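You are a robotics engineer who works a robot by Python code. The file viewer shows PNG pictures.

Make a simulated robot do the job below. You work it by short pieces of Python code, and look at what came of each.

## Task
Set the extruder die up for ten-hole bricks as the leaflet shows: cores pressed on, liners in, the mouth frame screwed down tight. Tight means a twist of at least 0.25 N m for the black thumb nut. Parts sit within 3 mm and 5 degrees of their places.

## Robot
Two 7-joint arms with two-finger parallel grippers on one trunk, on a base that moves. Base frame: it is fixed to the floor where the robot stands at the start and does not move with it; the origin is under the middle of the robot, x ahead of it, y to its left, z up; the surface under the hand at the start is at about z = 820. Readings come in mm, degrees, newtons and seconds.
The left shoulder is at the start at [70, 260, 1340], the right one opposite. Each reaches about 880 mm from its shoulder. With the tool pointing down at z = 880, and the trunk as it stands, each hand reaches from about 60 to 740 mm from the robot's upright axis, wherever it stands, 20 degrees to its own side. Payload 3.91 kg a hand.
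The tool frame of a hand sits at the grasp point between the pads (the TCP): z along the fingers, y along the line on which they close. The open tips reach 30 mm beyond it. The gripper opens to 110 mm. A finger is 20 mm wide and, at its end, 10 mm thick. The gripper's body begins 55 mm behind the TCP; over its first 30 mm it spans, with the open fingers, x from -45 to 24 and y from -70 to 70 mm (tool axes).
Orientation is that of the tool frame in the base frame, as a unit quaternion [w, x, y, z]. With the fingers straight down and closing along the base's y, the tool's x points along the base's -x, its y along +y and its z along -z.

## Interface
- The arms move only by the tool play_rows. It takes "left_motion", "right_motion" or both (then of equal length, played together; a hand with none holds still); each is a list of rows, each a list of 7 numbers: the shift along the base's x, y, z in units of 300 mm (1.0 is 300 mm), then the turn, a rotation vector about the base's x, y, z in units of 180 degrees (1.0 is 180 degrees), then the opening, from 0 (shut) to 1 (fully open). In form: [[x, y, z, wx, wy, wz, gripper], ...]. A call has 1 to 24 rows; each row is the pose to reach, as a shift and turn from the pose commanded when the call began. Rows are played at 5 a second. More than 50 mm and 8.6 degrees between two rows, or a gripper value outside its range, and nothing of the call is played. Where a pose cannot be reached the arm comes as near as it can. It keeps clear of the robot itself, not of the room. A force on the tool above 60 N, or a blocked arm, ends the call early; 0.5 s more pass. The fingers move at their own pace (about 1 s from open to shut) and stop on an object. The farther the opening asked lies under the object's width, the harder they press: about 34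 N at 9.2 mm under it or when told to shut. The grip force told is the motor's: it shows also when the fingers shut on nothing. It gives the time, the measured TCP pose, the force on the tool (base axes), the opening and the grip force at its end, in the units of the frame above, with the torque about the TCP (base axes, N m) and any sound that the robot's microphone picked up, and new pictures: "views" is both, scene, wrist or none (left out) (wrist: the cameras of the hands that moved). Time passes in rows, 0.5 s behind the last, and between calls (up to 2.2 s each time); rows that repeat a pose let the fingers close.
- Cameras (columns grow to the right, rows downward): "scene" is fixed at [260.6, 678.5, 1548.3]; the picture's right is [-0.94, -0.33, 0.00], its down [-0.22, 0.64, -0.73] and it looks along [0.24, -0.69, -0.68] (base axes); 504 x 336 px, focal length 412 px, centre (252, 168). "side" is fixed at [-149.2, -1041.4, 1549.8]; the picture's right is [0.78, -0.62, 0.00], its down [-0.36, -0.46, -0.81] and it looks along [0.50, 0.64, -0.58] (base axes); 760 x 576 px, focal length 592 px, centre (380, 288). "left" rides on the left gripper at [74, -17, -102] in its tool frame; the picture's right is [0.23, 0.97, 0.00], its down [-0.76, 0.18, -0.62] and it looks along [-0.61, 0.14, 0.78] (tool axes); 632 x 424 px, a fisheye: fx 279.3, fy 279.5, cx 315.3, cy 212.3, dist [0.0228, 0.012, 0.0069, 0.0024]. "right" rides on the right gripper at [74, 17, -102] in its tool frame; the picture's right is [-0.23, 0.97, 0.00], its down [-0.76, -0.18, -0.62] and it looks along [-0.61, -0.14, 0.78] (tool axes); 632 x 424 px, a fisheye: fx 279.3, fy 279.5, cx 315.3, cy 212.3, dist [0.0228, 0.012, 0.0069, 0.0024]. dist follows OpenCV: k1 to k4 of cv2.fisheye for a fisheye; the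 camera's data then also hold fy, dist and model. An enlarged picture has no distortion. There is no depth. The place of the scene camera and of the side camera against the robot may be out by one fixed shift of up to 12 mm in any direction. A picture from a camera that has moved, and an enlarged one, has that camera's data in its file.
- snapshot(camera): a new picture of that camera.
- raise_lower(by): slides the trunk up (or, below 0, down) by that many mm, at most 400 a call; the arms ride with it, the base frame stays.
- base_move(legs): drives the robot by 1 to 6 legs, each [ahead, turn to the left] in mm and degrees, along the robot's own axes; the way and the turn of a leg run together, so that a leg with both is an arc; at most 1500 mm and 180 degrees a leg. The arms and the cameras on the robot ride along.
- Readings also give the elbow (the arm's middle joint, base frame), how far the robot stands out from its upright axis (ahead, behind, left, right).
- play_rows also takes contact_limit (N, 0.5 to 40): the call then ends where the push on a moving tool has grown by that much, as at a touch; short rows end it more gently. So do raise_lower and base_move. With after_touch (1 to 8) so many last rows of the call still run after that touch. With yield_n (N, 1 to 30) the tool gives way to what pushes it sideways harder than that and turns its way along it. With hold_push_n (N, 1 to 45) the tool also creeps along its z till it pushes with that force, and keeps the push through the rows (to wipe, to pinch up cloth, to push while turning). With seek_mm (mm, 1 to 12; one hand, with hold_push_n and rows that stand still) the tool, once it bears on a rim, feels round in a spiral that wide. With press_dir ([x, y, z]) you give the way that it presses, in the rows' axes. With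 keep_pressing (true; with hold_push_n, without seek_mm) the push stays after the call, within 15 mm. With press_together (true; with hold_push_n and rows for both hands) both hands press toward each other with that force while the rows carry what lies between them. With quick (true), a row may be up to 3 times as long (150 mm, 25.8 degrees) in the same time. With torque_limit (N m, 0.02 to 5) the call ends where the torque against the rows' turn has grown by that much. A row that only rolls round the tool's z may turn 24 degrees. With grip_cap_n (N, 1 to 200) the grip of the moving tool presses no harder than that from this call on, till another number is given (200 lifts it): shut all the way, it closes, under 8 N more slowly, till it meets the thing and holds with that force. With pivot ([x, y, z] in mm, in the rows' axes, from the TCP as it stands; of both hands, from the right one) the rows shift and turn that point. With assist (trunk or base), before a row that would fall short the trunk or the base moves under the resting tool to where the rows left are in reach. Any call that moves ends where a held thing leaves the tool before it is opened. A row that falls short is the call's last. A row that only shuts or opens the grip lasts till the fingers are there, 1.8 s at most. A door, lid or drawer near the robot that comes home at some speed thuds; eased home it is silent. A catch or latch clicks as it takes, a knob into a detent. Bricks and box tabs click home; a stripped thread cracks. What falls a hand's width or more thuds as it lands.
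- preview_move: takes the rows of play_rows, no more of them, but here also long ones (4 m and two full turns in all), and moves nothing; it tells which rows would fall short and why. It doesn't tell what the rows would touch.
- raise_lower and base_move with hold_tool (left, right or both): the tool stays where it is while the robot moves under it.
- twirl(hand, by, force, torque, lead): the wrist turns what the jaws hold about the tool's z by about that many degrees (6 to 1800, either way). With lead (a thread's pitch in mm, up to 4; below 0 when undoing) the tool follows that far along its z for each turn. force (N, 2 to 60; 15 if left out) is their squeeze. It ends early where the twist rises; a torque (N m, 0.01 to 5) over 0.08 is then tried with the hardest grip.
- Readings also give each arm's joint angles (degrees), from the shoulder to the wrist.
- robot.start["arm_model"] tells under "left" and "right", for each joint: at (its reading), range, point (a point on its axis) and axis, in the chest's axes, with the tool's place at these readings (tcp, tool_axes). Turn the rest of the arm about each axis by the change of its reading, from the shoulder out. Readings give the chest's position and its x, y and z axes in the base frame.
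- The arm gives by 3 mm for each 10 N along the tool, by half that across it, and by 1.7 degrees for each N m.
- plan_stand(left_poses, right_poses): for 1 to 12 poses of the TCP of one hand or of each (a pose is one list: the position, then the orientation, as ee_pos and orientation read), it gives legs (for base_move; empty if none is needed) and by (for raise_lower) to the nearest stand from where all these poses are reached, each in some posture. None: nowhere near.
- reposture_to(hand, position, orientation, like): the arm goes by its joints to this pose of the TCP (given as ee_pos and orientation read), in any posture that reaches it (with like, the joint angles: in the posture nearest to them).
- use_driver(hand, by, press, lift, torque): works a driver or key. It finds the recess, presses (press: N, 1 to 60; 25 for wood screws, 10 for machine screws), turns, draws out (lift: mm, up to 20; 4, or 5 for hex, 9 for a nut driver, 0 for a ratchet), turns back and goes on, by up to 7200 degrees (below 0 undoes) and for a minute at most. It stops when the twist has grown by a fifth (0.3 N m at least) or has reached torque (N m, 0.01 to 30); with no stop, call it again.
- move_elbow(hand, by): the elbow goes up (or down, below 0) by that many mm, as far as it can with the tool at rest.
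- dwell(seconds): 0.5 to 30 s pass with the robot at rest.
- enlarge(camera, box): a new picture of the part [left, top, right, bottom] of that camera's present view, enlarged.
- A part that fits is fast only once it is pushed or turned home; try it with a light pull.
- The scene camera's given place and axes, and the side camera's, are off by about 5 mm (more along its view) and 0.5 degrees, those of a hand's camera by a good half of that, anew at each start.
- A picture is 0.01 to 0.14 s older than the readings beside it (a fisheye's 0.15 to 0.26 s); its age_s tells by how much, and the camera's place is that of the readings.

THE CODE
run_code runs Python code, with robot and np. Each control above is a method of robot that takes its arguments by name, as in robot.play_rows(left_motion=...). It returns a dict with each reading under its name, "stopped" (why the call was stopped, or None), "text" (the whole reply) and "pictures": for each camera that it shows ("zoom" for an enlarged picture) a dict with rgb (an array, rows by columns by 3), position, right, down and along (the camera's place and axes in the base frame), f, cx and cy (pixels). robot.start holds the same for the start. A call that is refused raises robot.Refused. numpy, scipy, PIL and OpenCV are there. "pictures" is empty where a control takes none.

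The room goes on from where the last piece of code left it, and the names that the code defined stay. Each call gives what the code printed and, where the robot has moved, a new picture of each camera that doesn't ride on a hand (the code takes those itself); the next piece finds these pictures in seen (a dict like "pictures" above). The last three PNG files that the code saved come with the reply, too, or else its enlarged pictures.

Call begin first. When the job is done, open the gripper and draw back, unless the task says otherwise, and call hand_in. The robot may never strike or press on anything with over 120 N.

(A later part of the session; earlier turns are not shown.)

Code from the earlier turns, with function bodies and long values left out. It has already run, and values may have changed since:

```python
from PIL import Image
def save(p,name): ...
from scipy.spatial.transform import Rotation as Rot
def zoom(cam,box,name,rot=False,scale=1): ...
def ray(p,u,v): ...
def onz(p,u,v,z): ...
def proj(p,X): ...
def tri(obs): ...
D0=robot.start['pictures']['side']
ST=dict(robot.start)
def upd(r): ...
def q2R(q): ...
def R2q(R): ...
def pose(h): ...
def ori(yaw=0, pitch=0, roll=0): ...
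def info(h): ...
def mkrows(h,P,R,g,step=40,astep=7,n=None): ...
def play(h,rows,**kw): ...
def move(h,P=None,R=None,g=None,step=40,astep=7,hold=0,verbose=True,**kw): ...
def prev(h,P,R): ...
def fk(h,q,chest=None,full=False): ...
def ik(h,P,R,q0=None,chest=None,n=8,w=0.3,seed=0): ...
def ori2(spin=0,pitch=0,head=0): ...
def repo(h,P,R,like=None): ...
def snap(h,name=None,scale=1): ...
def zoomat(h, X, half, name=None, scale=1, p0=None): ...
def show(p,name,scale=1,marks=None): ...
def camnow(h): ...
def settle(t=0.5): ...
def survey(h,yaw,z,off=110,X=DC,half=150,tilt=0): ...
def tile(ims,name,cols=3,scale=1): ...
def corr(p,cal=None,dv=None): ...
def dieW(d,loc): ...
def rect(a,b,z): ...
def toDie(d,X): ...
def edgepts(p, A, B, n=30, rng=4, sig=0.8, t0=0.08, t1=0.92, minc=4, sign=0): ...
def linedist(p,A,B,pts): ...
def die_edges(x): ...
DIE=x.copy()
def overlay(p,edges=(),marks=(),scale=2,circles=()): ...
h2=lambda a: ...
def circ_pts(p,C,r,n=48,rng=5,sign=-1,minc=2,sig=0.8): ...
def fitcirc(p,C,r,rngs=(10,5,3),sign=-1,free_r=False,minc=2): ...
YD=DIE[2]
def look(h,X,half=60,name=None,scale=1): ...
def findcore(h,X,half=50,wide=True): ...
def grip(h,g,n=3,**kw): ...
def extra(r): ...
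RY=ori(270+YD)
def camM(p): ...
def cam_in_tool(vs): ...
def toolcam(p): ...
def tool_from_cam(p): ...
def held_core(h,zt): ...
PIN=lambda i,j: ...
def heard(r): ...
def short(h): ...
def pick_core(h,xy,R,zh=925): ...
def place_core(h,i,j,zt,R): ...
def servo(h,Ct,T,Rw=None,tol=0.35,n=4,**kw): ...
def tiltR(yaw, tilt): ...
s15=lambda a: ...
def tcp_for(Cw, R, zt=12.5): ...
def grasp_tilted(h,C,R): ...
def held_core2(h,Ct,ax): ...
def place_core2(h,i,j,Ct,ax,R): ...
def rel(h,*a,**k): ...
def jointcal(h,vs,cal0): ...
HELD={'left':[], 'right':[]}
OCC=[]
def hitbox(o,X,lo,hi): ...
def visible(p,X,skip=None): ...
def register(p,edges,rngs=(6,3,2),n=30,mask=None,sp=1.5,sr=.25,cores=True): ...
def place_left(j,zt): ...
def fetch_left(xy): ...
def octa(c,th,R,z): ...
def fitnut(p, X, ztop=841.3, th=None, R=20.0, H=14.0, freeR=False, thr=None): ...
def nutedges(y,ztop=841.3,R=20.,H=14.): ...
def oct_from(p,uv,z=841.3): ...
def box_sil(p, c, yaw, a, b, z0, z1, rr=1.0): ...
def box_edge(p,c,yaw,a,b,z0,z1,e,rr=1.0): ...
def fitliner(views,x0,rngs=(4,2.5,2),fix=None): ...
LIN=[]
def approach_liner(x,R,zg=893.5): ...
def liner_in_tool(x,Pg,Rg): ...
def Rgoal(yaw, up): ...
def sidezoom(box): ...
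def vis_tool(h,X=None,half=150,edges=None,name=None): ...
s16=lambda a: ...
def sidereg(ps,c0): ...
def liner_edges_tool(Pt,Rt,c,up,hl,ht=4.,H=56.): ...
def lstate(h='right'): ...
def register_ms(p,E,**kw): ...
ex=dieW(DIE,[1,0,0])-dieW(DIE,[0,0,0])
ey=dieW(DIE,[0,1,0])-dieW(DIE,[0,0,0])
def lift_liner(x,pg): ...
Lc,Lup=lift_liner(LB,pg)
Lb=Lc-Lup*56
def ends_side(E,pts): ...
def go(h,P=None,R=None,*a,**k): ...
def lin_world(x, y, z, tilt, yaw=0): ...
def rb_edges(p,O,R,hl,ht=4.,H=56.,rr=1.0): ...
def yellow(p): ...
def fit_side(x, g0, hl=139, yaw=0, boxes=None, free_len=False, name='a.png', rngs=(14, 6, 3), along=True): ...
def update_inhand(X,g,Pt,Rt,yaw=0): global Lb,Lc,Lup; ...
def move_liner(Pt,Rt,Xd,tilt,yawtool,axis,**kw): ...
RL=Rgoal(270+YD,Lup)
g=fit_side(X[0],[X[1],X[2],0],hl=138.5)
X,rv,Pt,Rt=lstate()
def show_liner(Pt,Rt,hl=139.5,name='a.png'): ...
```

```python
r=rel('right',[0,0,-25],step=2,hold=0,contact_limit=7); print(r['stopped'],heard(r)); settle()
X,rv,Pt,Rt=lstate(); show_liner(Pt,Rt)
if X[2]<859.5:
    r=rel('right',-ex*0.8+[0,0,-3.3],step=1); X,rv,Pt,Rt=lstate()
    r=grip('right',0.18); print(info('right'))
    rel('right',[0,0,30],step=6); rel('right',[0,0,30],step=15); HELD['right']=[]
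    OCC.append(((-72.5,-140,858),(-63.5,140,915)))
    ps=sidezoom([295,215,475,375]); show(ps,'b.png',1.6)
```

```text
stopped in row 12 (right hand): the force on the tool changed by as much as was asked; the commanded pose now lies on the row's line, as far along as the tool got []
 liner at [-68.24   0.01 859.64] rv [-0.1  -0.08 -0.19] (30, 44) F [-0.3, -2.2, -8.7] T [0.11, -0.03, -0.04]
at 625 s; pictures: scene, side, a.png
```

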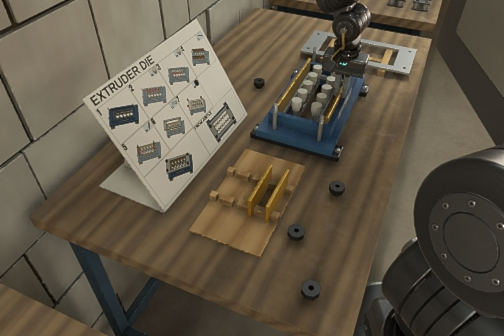

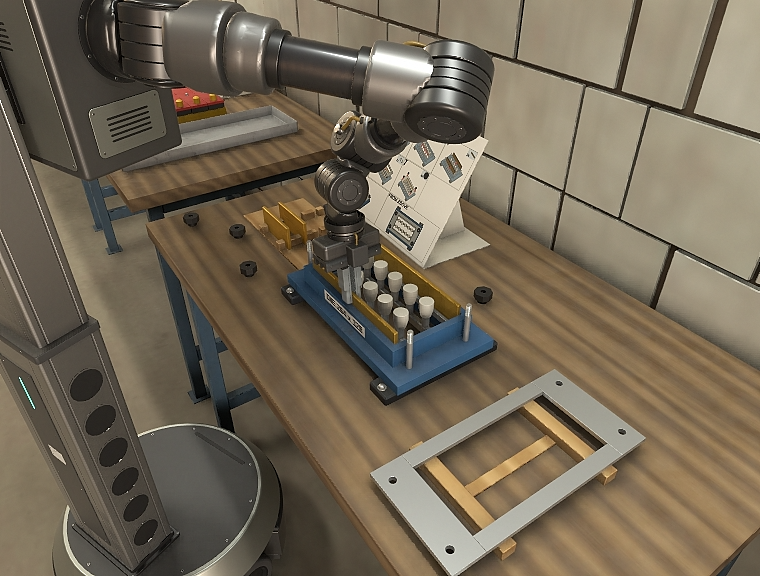

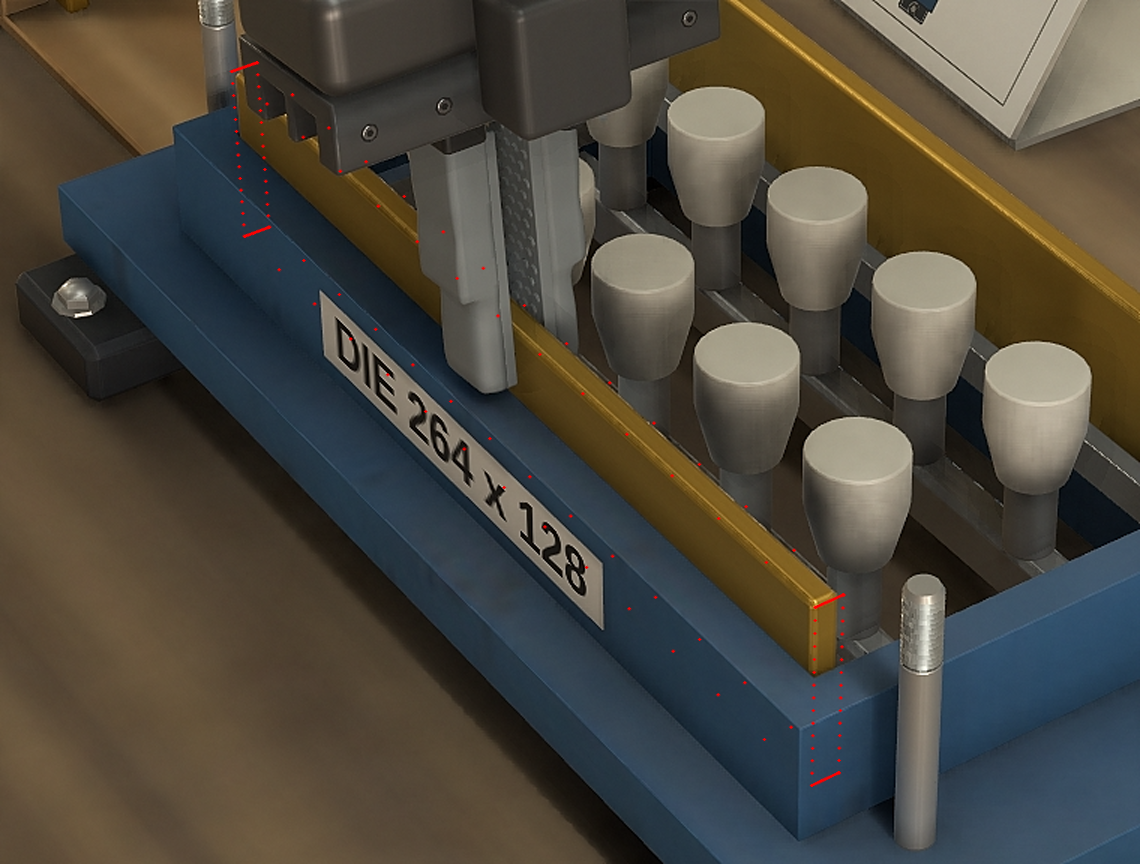

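```python
r=rel('right',-ex*0.6+[0,0,-3.5],step=1); X,rv,Pt,Rt=lstate()
r=grip('right',0.18); print(info('right'))
rel('right',[0,0,30],step=6); rel('right',[0,0,25],step=15); HELD['right']=[]
OCC.append(((-72.5,-140,858),(-63.5,140,915)))
go('right',[420,-330,1000],RY); go('right',[440,-150,1020],RY,g=.27)
ps=corr(sidezoom([295,215,475,375])); E=[]
for s in(-1,1):
    c=dieW(DIE,np.array([[s*72,139.5,914.3],[s*72,-139.5,914.3],[s*64,-139.5,914.3],[s*64,139.5,914.3]])); E+=[(c[k],c[(k+1)%4]) for k in range(4)]
Image.fromarray(overlay(ps,E,scale=2)).save('b.png')
print(ST['right_joint angles'],ST['chest position'])
for Xd in ([0,136,1000],[0,136,928],[0,-136,1000],[0,-136,928]):
    for yaw in (180,0):
        s=ik('right',dieW(DIE,Xd),ori(yaw+YD),q0=ST['right_joint angles'],n=2); print(Xd,yaw,[(a[0].round(),round(a[1])) for a in s][:1])
```

```text
liner at [-68.15   0.01 859.15] rv [-0.03  0.35 -0.23] (31, 46) F [3.8, -2.9, 1.5] T [0.07, -0.05, -0.09]
right p=[ 353.9 -333.4  929.8] ypr=[-94.6,5.7,0.4] F=[0.8, -0.8, -0.6] T=[0.04, 0.02, 0.01] w=19.6 gf=0.1 stop=None t=628.5
right p=[ 421.5 -330.1  998. ] ypr=[-94.5,0.4,-0.2] F=[0.3, 0.7, -0.4] T=[0.01, -0.01, 0.01] w=19.6 gf=0.1 stop=None t=633.8
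right p=[ 438.1 -150.3 1020.4] ypr=[-94.6,-0.2,-0.0] F=[-0.3, -0.3, 0.1] T=[0.01, 0.0, 0.02] w=29.9 gf=0.0 stop=None t=636.5
[95.1, 42.1, -115.2, 133.7, -71.2, -12.1, -69.5] [-1.1, -0.0, 1353.2]
[0, 136, 1000] 180 [(array([  95.,   51., -121.,  134.,  -67.,  -16.,   10.]), 10)]
[0, 136, 1000] 0 [(array([  95.,   51., -121.,  134.,  -68.,  -16., -170.]), 2)]
[0, 136, 928] 180 [(array([  79.,   51., -115.,  124.,  -65.,  -24.,    1.]), 19)]
[0, 136, 928] 0 []
[0, -136, 1000] 180 [(array([  0., 104., -42., 119., -47.,  -5., -47.]), 25)]
[0, -136, 1000] 0 []
[0, -136, 928] 180 [(array([  0.,  93., -44., 111., -48., -11., -53.]), 33)]
[0, -136, 928] 0 []
at 637 s; pictures: scene, side, b.png
```

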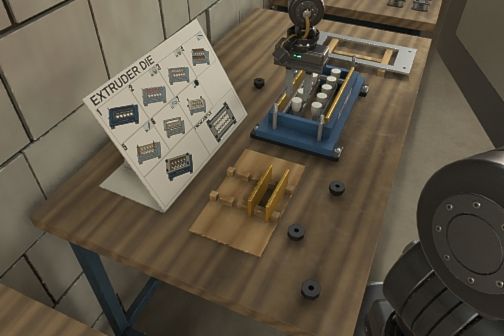

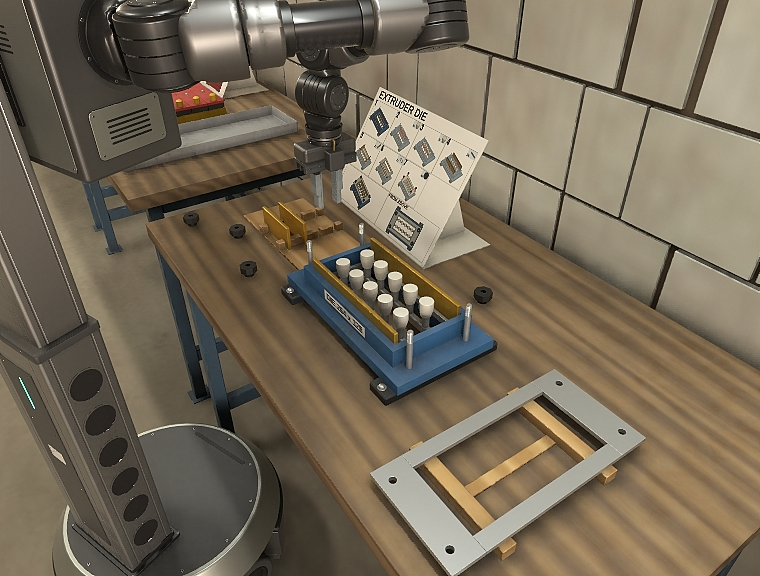

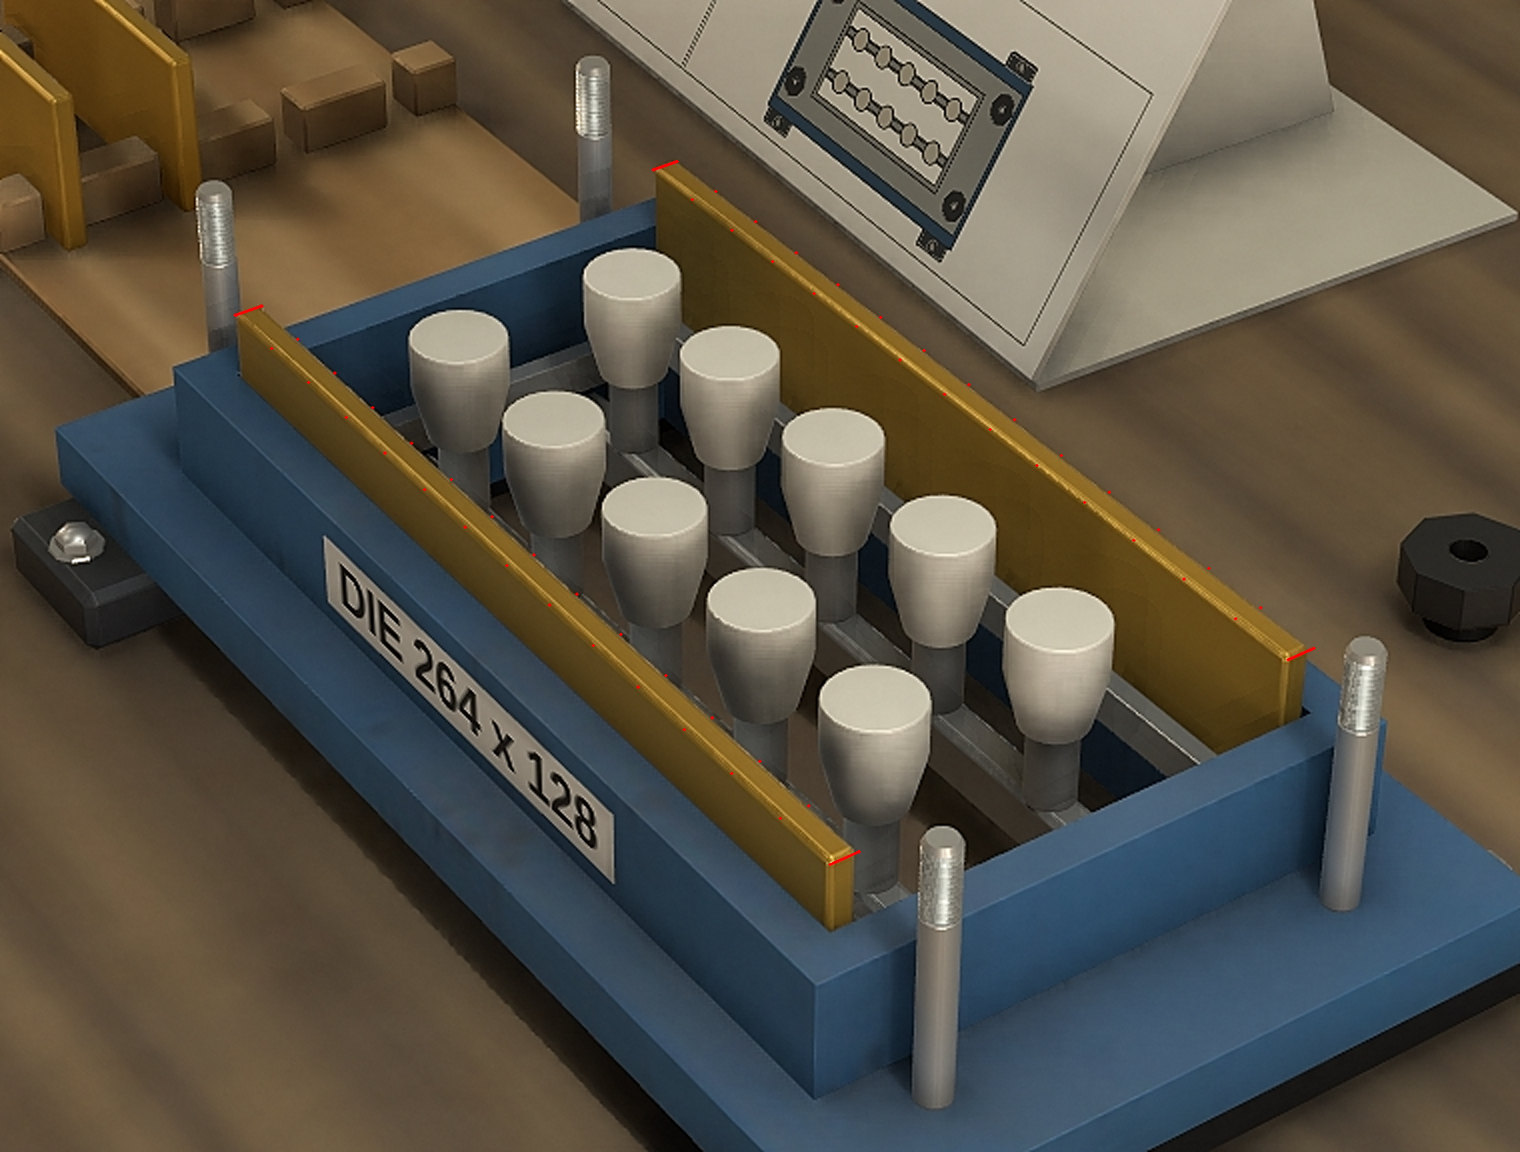

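```python
r=upd(robot.raise_lower(by=55)); settle()
RX=ori(180+YD)
def gapview(s,name):
    Xc=dieW(DIE,[10,s*128,0]); P=Xc-RX.apply([74,17,0]); P[2]=1000
    t=prev('right',P,RX); print(t)
    go('right',P,RX,g=.8); settle()
    Pt,Rt,dv,ni,pr=vis_tool('right',dieW(DIE,[0,s*100,900]),130); print(ni,dv)
    E=[]
    for k in(-1,1):
        for xx in(65,71): E.append((dieW(DIE,[k*xx,s*139,914.3]),dieW(DIE,[k*xx,s*60,914.3])))
    Image.fromarray(overlay(pr,E+die_edges(DIE)[8:12],scale=2)).save(name); return pr
G1=gapview(1,'a.png'); G2=gapview(-1,'b.png')
```

```text
every row is in reach
right p=[ 371.6 -193.   999.2] ypr=[175.2,0.1,0.0] F=[1.0, -0.7, 0.4] T=[-0.02, 0.0, -0.03] w=87.8 gf=0.1 stop=None t=641.9
(166, 189) [ 0.87 -0.12 -0.22 -0.01 -0.06  0.  ]
every row is in reach
right p=[ 349.8 -449.5  999.8] ypr=[175.2,0.1,0.0] F=[0.7, 0.4, 0.7] T=[0.01, 0.0, -0.01] w=87.8 gf=0.0 stop=None t=645.0
(210, 246) [-1.41  0.31  0.41 -0.01  0.08  0.07]
at 646 s; pictures: scene, side, a.png, b.png
```

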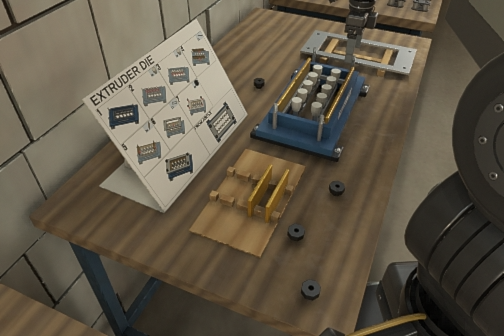

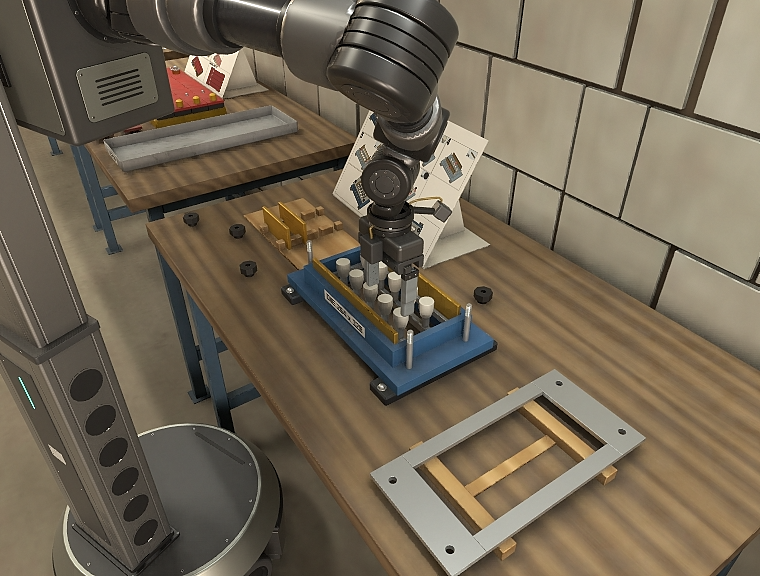

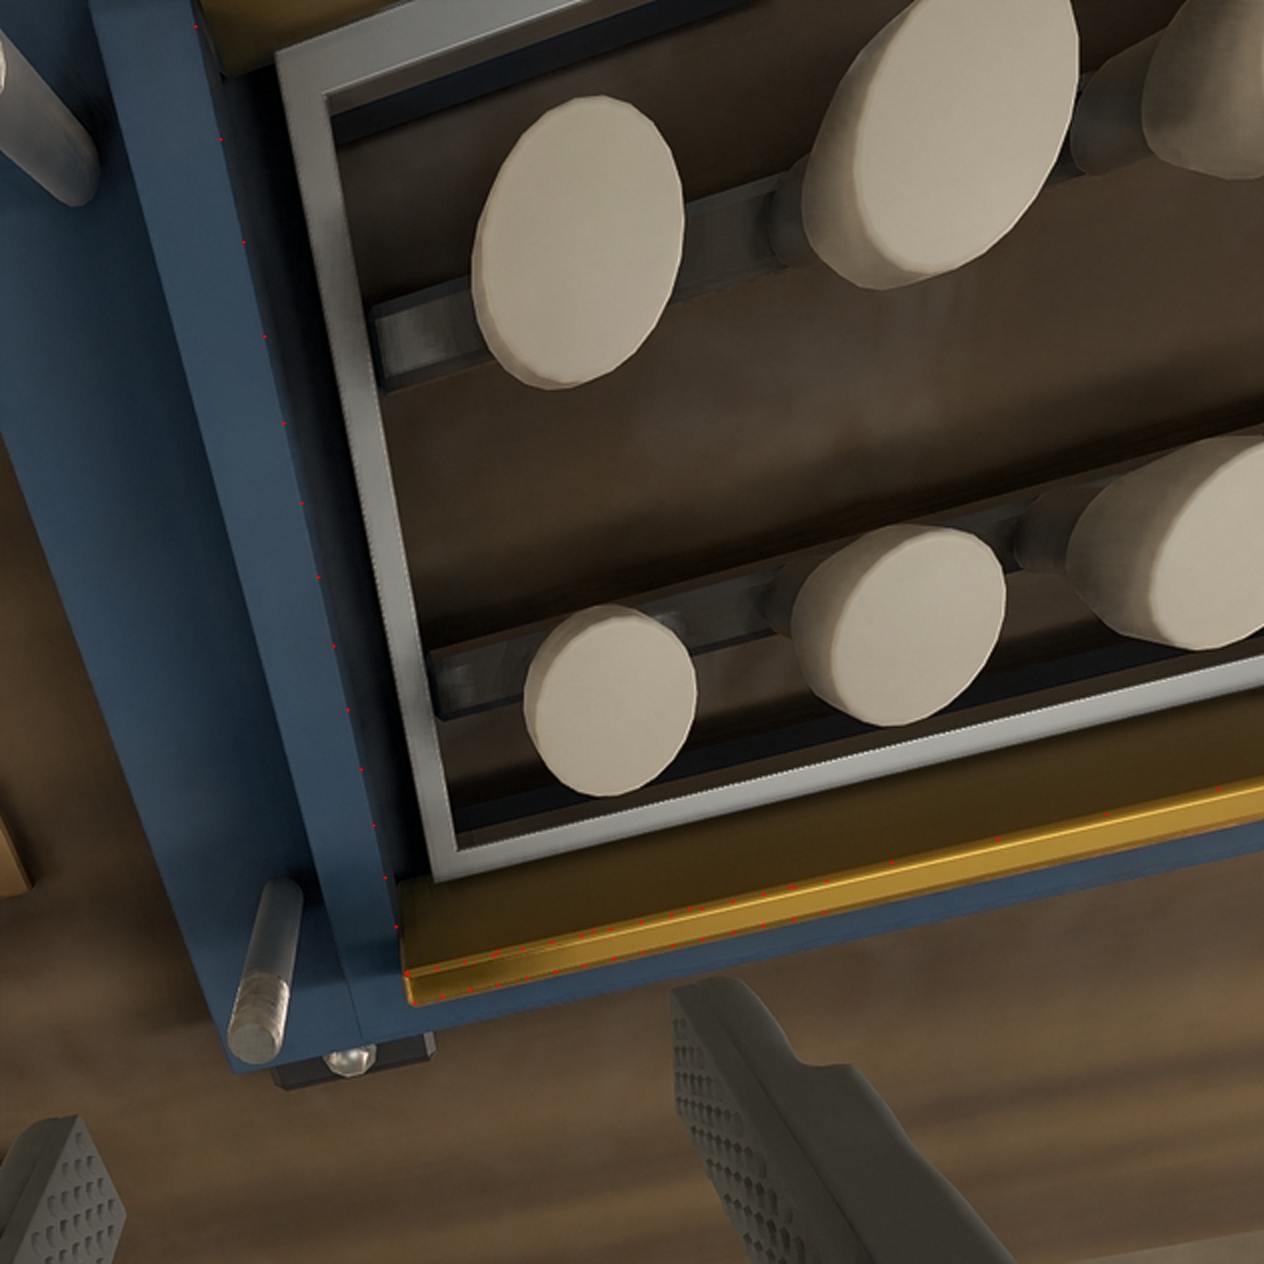

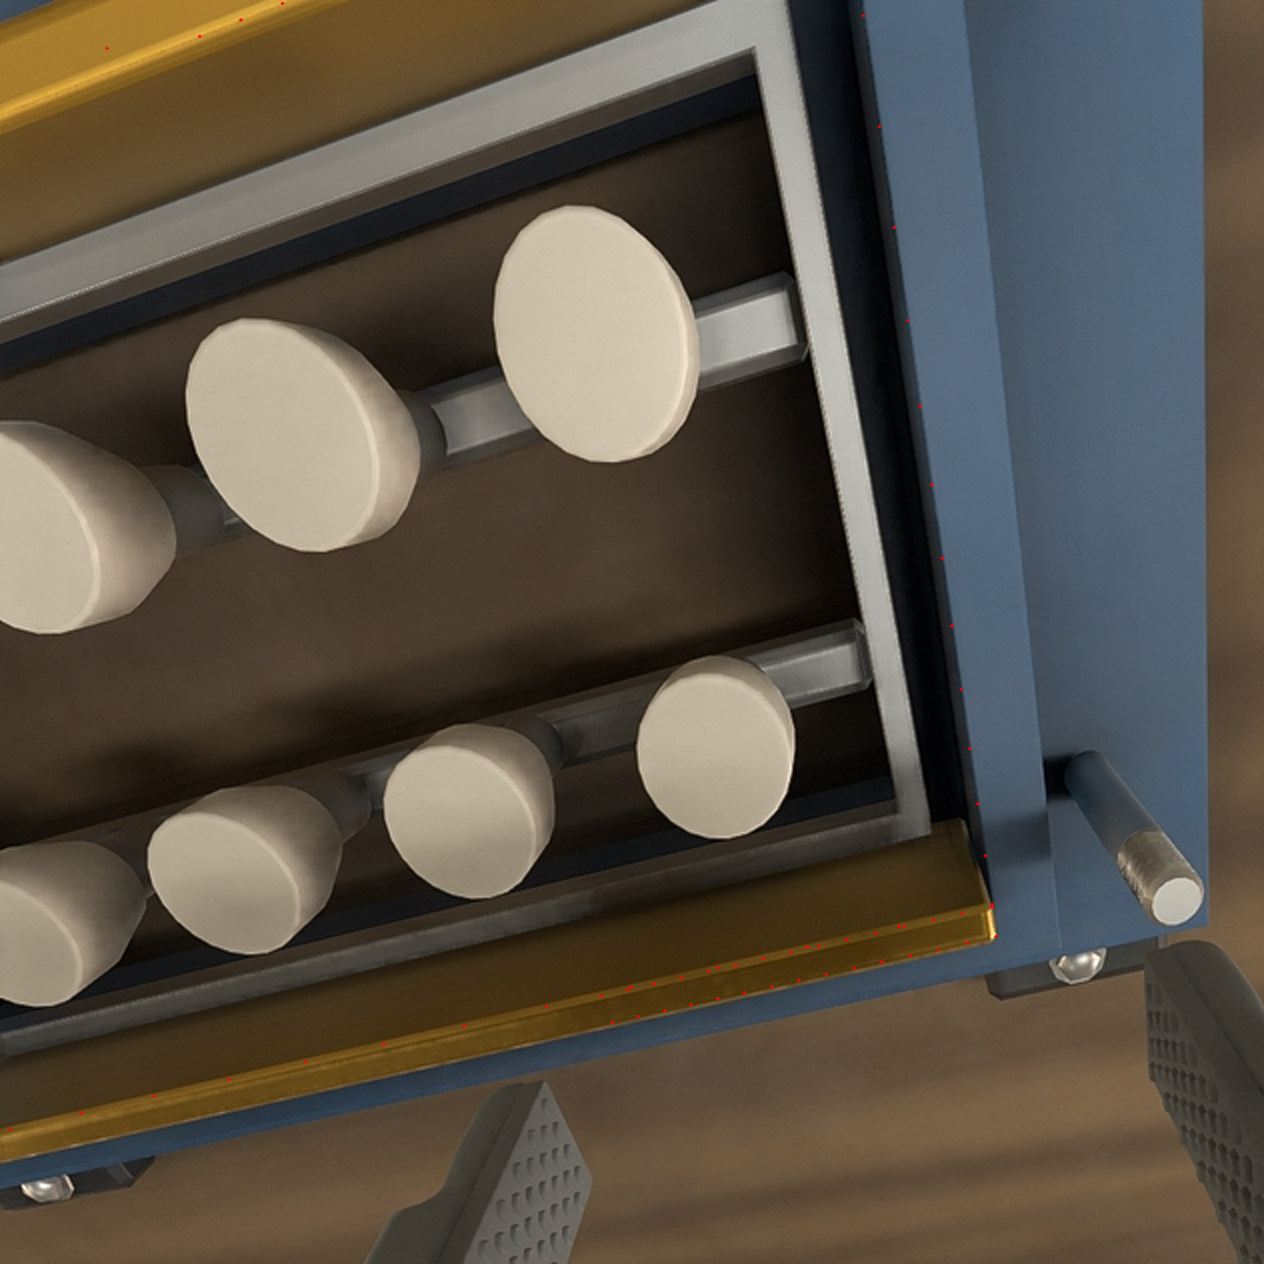

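```python
go('right',[440,-330,1010],RX,g=.27,verbose=False)
go('right',[450,-50,1010],ori(230),verbose=False); go('right',[462,45,1000],RY,verbose=False)
LC=LIN[2].copy(); LC[0]+=.3
pg=approach_liner(LC,ori(270+LC[2]))
pe=look('right',[LC[0]+5,LC[1]+55,880],70); c=dieW(LC,rect(3.2,63.5,879.5)); Image.fromarray(overlay(pe,[(c[k],c[(k+1)%4]) for k in range(4)],scale=1.5)).save('b.png')
```

```text
every row is in reach
  d [  0.78  -0.74 -42.45] [-0.25  0.23 -0.14]
  d [ -0.51   0.14 -24.85] [-0.24  0.   -0.07]
  d [-2.55 -0.9   1.49] [ 0.02 -0.05 -0.03]
  d [ 3.79  0.71 -0.87] [ 0.14 -0.07 -0.01]
 at [ 1.67  0.91 -0.53] [ 0.07 -0.05 -0.03]
at 661 s; pictures: scene, side, a.png, b.png
```

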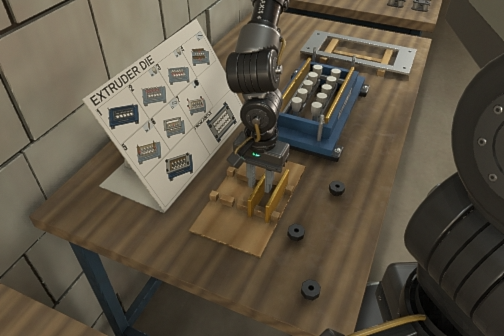

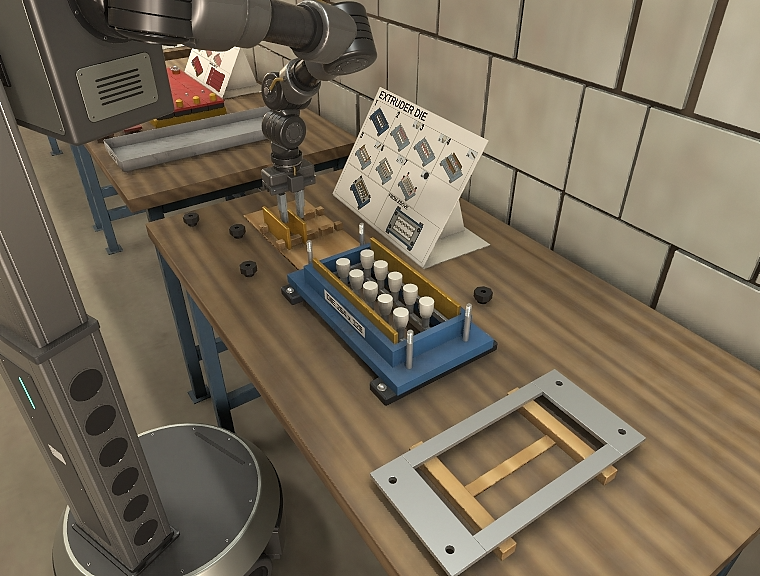

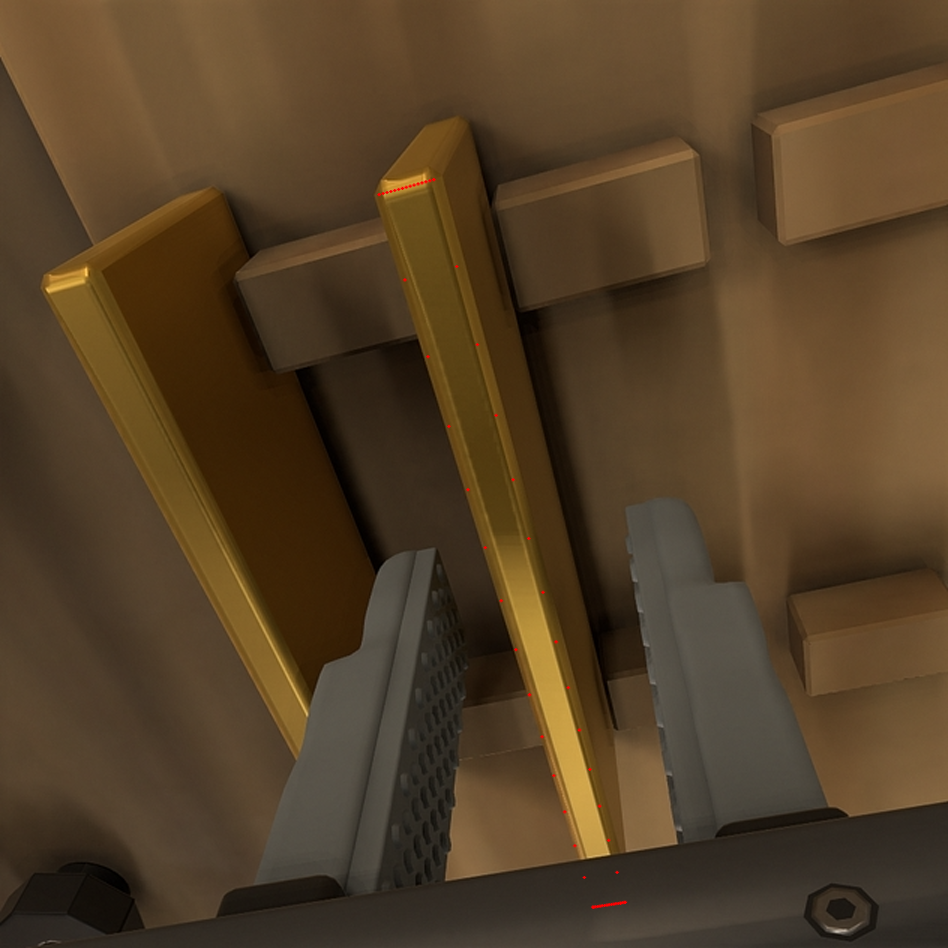

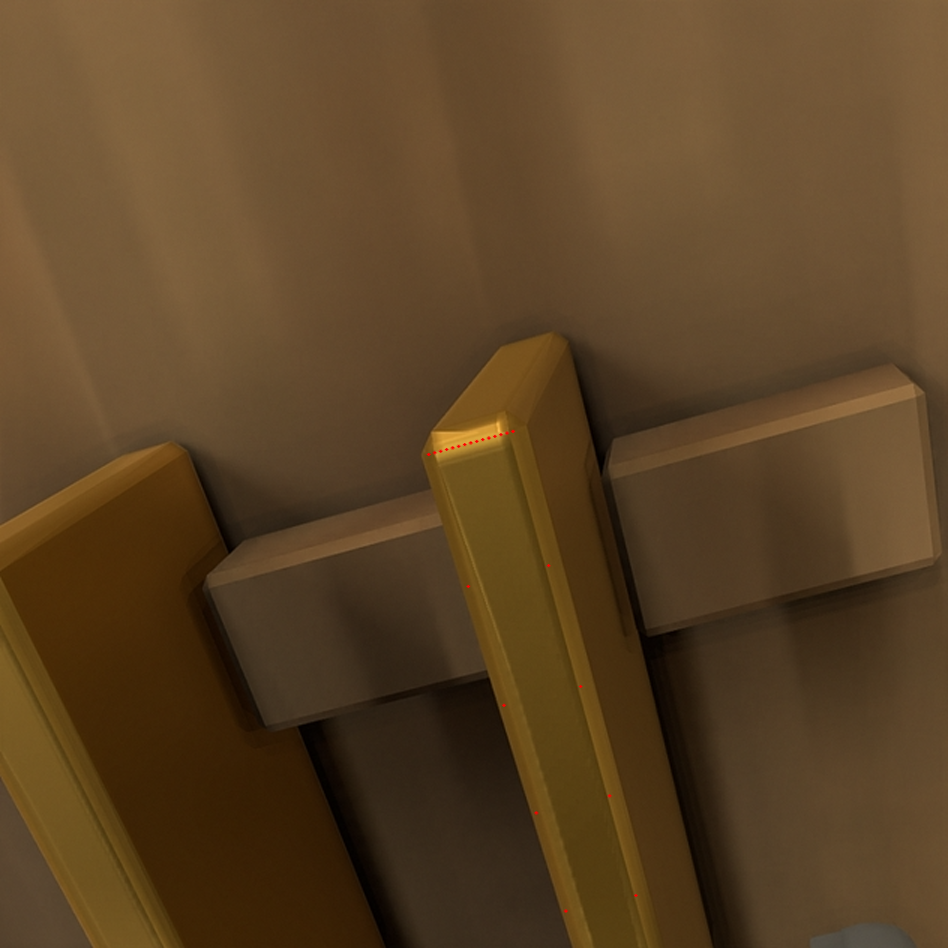

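```python
rel('right',[-1.0,-0.2,0]); pg=look('right',[LC[0],LC[1]+20,880],120); print(tool_from_cam(pg)[0]-[LC[0],LC[1],893.5])
Lc,Lup=lift_liner(LC,pg); Lb=Lc-Lup*56; print(Lc,Lup)
HELD['right']=[((-66,-5.5,10),(66,5.5,73))]
def endview(name='a.png',hl=63.3):
    P,R=pose('right'); p=zoomat('right',P+R.apply([55,0,35]),60); q=toolcam(p)
    E=liner_edges_tool(np.zeros(3),Rot.identity(),Lc,Lup,hl); Image.fromarray(overlay(q,E,scale=1.5)).save(name); return q
q=endview()
```

```text
[ 0.51  0.71 -0.17]
right p=[461.3  45.1 894.2] ypr=[-94.8,0.2,-0.1] F=[-0.1, -0.1, -0.4] T=[0.03, 0.0, 0.02] w=8.0 gf=34.0 stop=None t=663.0
p=[461.4  44.5 918.9] F=[0.4, -0.4, -4.5] w=8.0 gf=34.0 t=665.3 []
p=[ 462.1   45.9 1033.2] F=[0.3, -0.9, -4.4] w=8.0 gf=34.0 t=668.0 []
[-0.7   0.   13.83] [-0.  0. -1.]
at 668 s; pictures: scene, side, a.png
```

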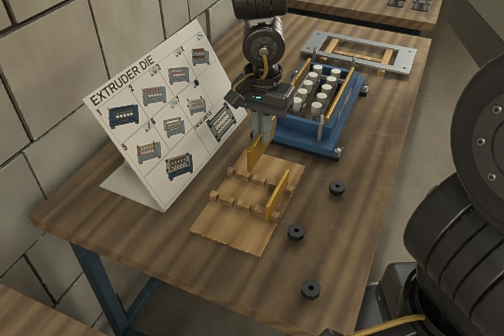

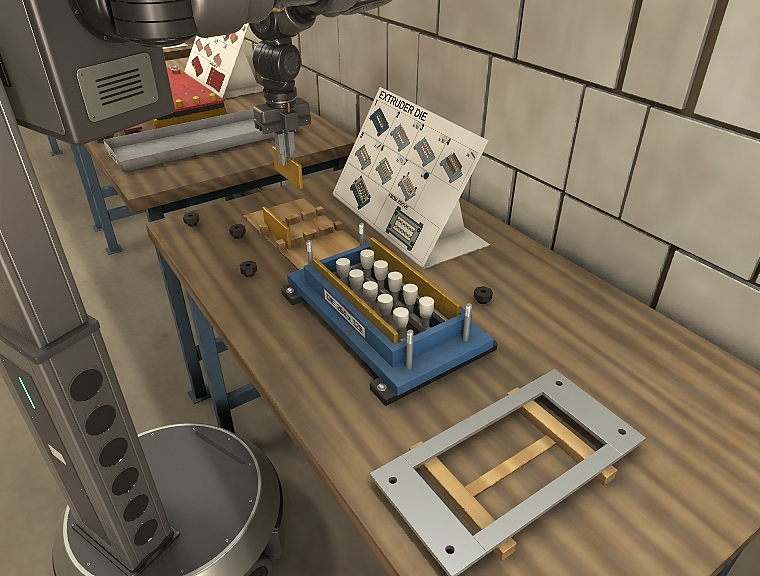

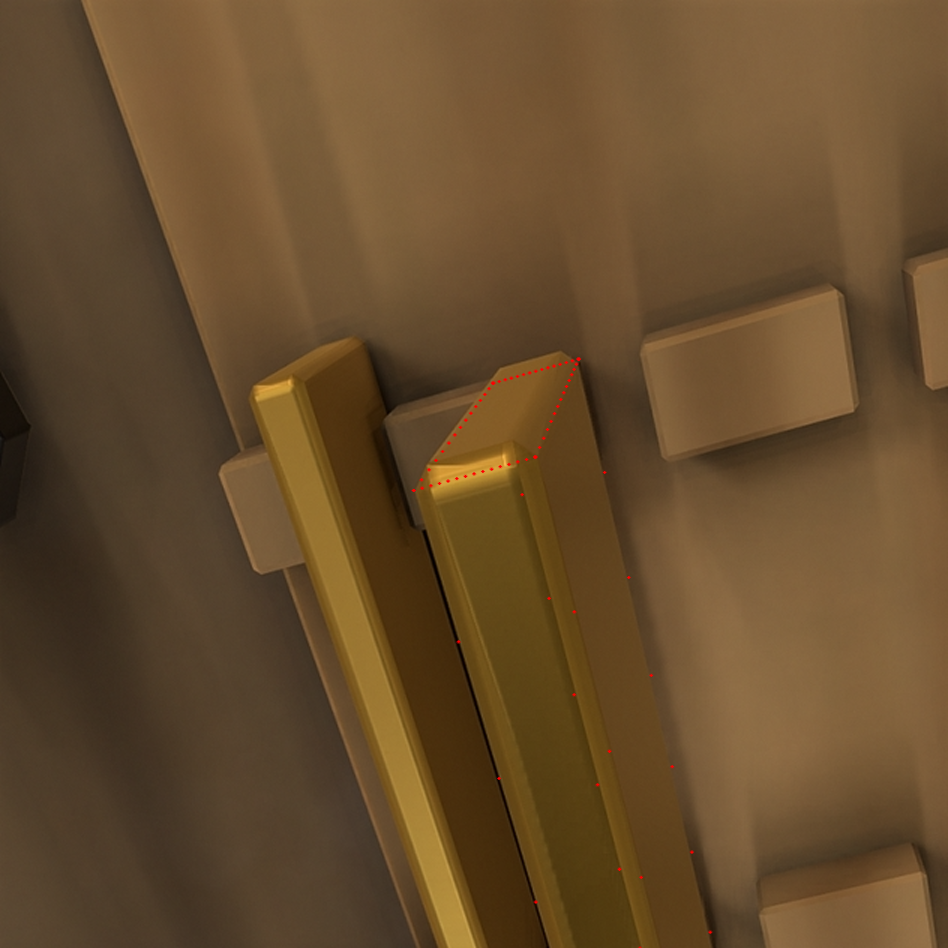

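```python
def end_meas(q,top,bot):
    a=np.mean([onz(q,*s15(u),Lc[2]+1.2) for u in top],0); b=np.mean([onz(q,*s15(u),Lc[2]+54.8) for u in bot],0); print(' end top',a,'bottom',b); return a,b
a,b=end_meas(q,[(437,462),(512,441)],[(500,370),(561,352)])
HL=63.3
Lb=np.array([b[0]-HL,0,Lc[2]+56]); Lup=(a-b)*[1,0,1]; Lup/=np.linalg.norm(Lup); Lc=Lb+Lup*56; print(Lb,Lup)
YS=180+YD; RL=Rgoal(YS,Lup)
Rw=Rot.from_rotvec(np.radians(3)*ey)*RL; print('far end dz',Rw.apply([63,0,0]))
go('right',[450,-100,1030],ori(220),step=30)
Tl=dieW(DIE,[-1,-134.5,925])
print(prev('right',Tl+[0,0,35]-Rw.apply(Lb),Rw))
go('right',Tl+[0,0,35]-Rw.apply(Lb),Rw,step=25); print(ST['right_joint angles'])
go('right',Tl-Rw.apply(Lb),Rw,step=10)
def vis_short(s):
    return vis_tool('right',pose('right')[0]+ex*30-ey*s*35+[0,0,-80],150)
def lstate2(s):
    Pt,Rt,dv,ni,pr=vis_short(s); X=toDie(DIE,Pt+Rt.apply(Lb)); rv=np.degrees((Rt*RL.inv()).as_rotvec()); print(' liner at',X,'tilt,roll,yaw',np.array([rv@ey,rv@ex,rv[2]]),ni,'F',ST['right_contact_force'],'T',ST['right_wrist_torque']); return X,pr,Pt,Rt
X,pr,Pt,Rt=lstate2(-1)
r=move_liner(Pt,Rt,[-1,-134.5,920],3,YS,ey); X,pr,Pt,Rt=lstate2(-1)
show_liner(Pt,Rt,HL,'a.png'); Image.fromarray(overlay(pr,die_edges(DIE)+liner_edges_tool(Pt,Rt,Lc,Lup,HL),scale=1.5)).save('b.png')
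```

```text
end top [63.57  0.21 15.03] bottom [63.65 -0.12 68.63]
[ 0.35  0.   69.83] [-0.  0. -1.]
far end dz [62.71 -5.05 -3.39]
right p=[ 451.6 -101.1 1032.9] ypr=[-140.1,-0.0,0.0] F=[1.1, -0.5, -4.9] T=[-0.02, -0.02, 0.01] w=8.0 gf=34.1 stop=None t=670.4
every row is in reach
right p=[ 413.6 -478.1 1027.8] ypr=[175.4,3.1,0.1] F=[0.1, -1.0, -4.7] T=[-0.03, -0.03, 0.01] w=8.0 gf=33.9 stop=None t=674.8
[87.8, 94.7, -115.5, 113.2, -66.7, -8.6, -51.9]
right p=[ 413.5 -476.3  993.1] ypr=[175.4,3.1,0.1] F=[-0.1, 0.3, -4.9] T=[0.02, 0.01, 0.01] w=8.0 gf=34.6 stop=None t=676.6
 liner at [  -3.21 -133.46  922.81] tilt,roll,yaw [ 2.99 -0.15  0.15] (239, 239) F [-0.1, 0.3, -4.9] T [0.02, 0.01, 0.01]
 stop: None []
 liner at [   0.09 -134.13  921.09] tilt,roll,yaw [ 3.2   0.33 -0.34] (240, 241) F [0.0, 0.3, -4.9] T [0.03, 0.0, 0.0]
at 678 s; pictures: scene, side, a.png, b.png
```

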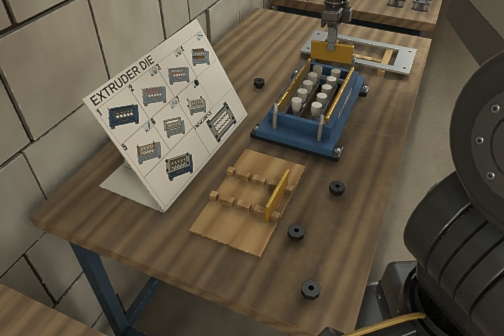

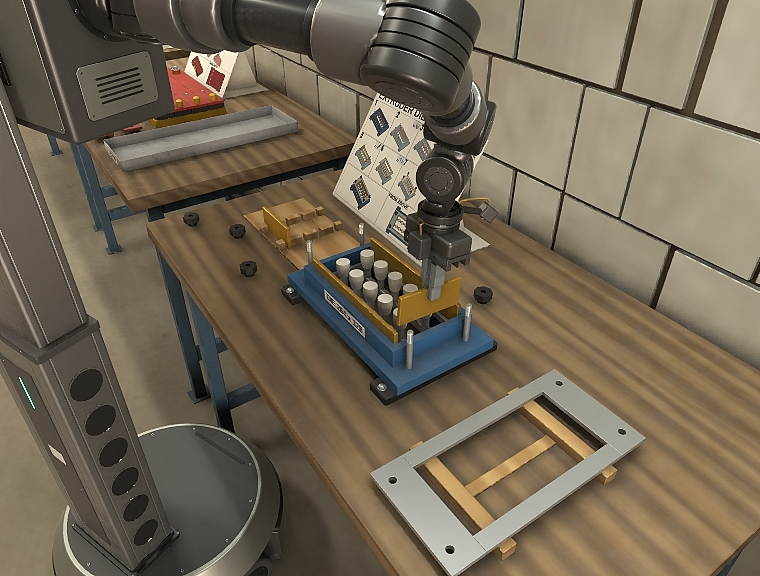

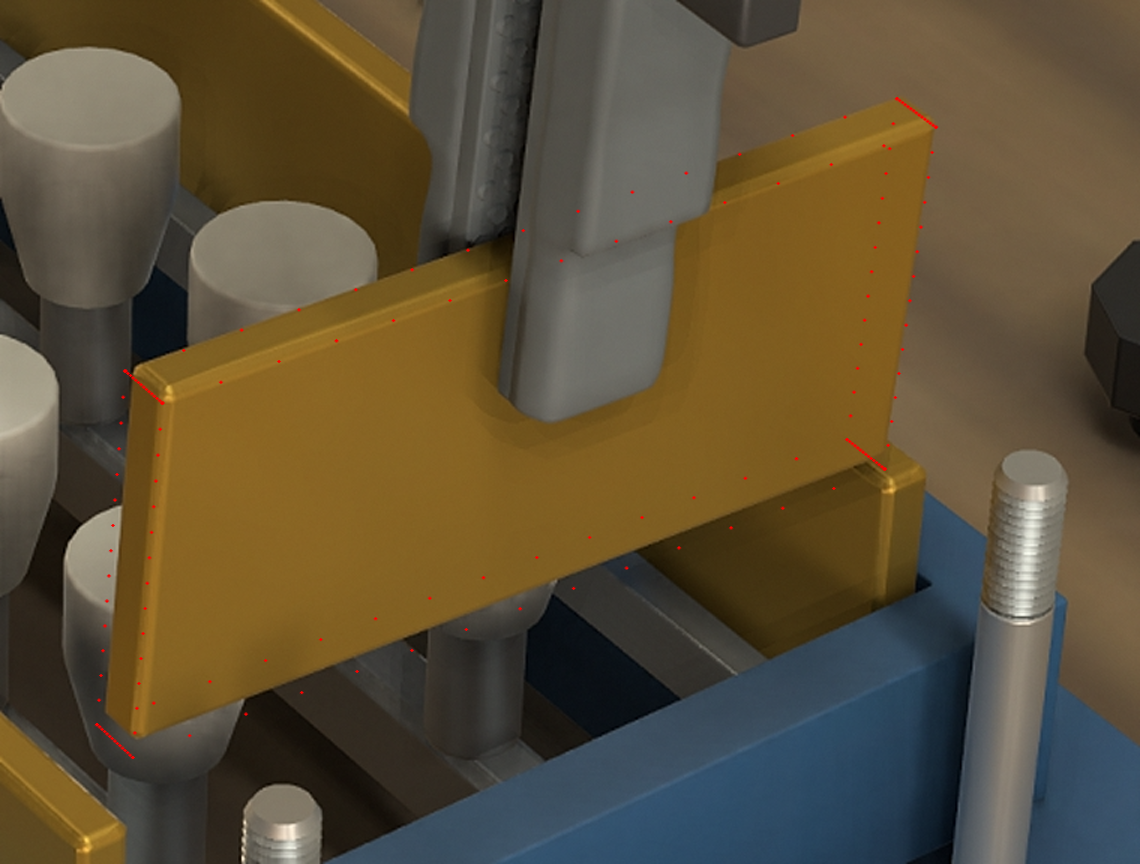

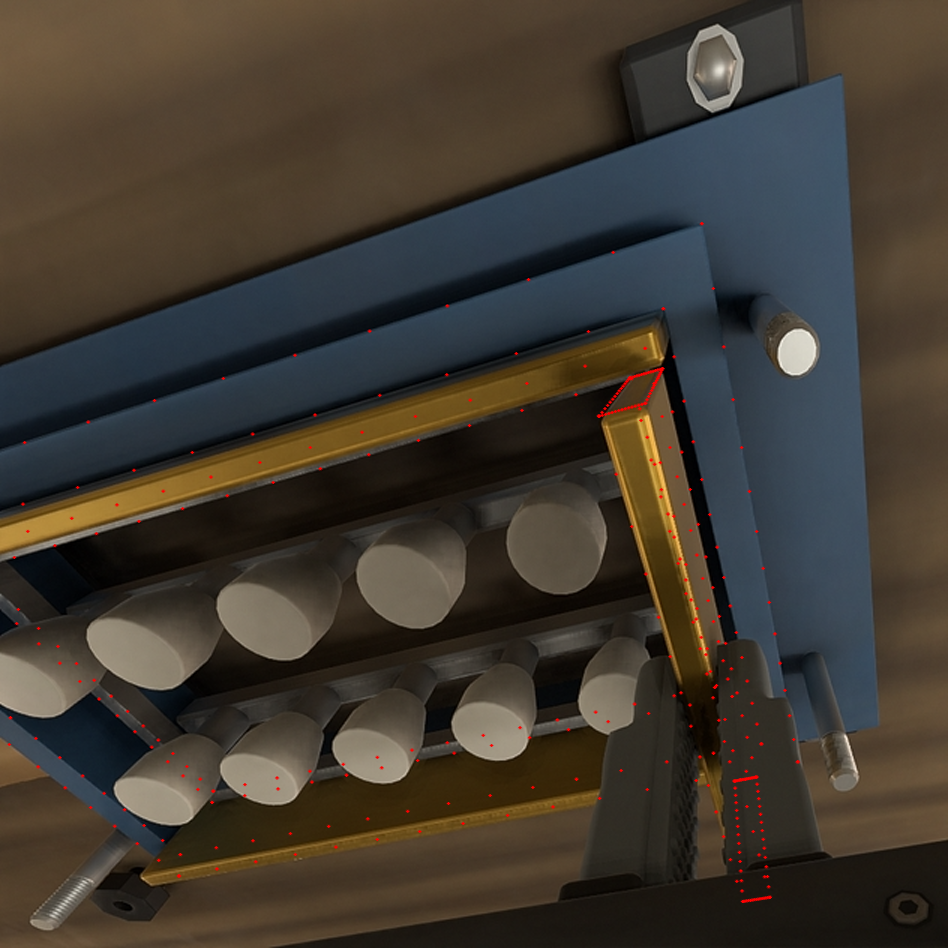

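```python
r=move_liner(Pt,Rt,[-1.8,-134.5,912.8],3,YS,ey,contact_limit=4); X,pr,Pt,Rt=lstate2(-1)
r=move_liner(Pt,Rt,[0.8,-134.5,912.5],3,YS,ey); X,pr,Pt,Rt=lstate2(-1)
show_liner(Pt,Rt,HL,'a.png'); look('right',dieW(DIE,[60,-134,915]),50,'b.png')
```

```text
stop: None []
 liner at [  -0.94 -134.76  912.53] tilt,roll,yaw [ 3.   -0.12  0.11] (221, 222) F [0.3, 0.0, -4.1] T [0.02, 0.0, 0.01]
 stop: None []
 liner at [  -0.16 -134.73  912.77] tilt,roll,yaw [ 3.11 -0.12  0.12] (234, 234) F [-0.5, 0.3, -5.1] T [-0.01, 0.08, -0.01]
at 681 s; pictures: scene, side, a.png, b.png
```

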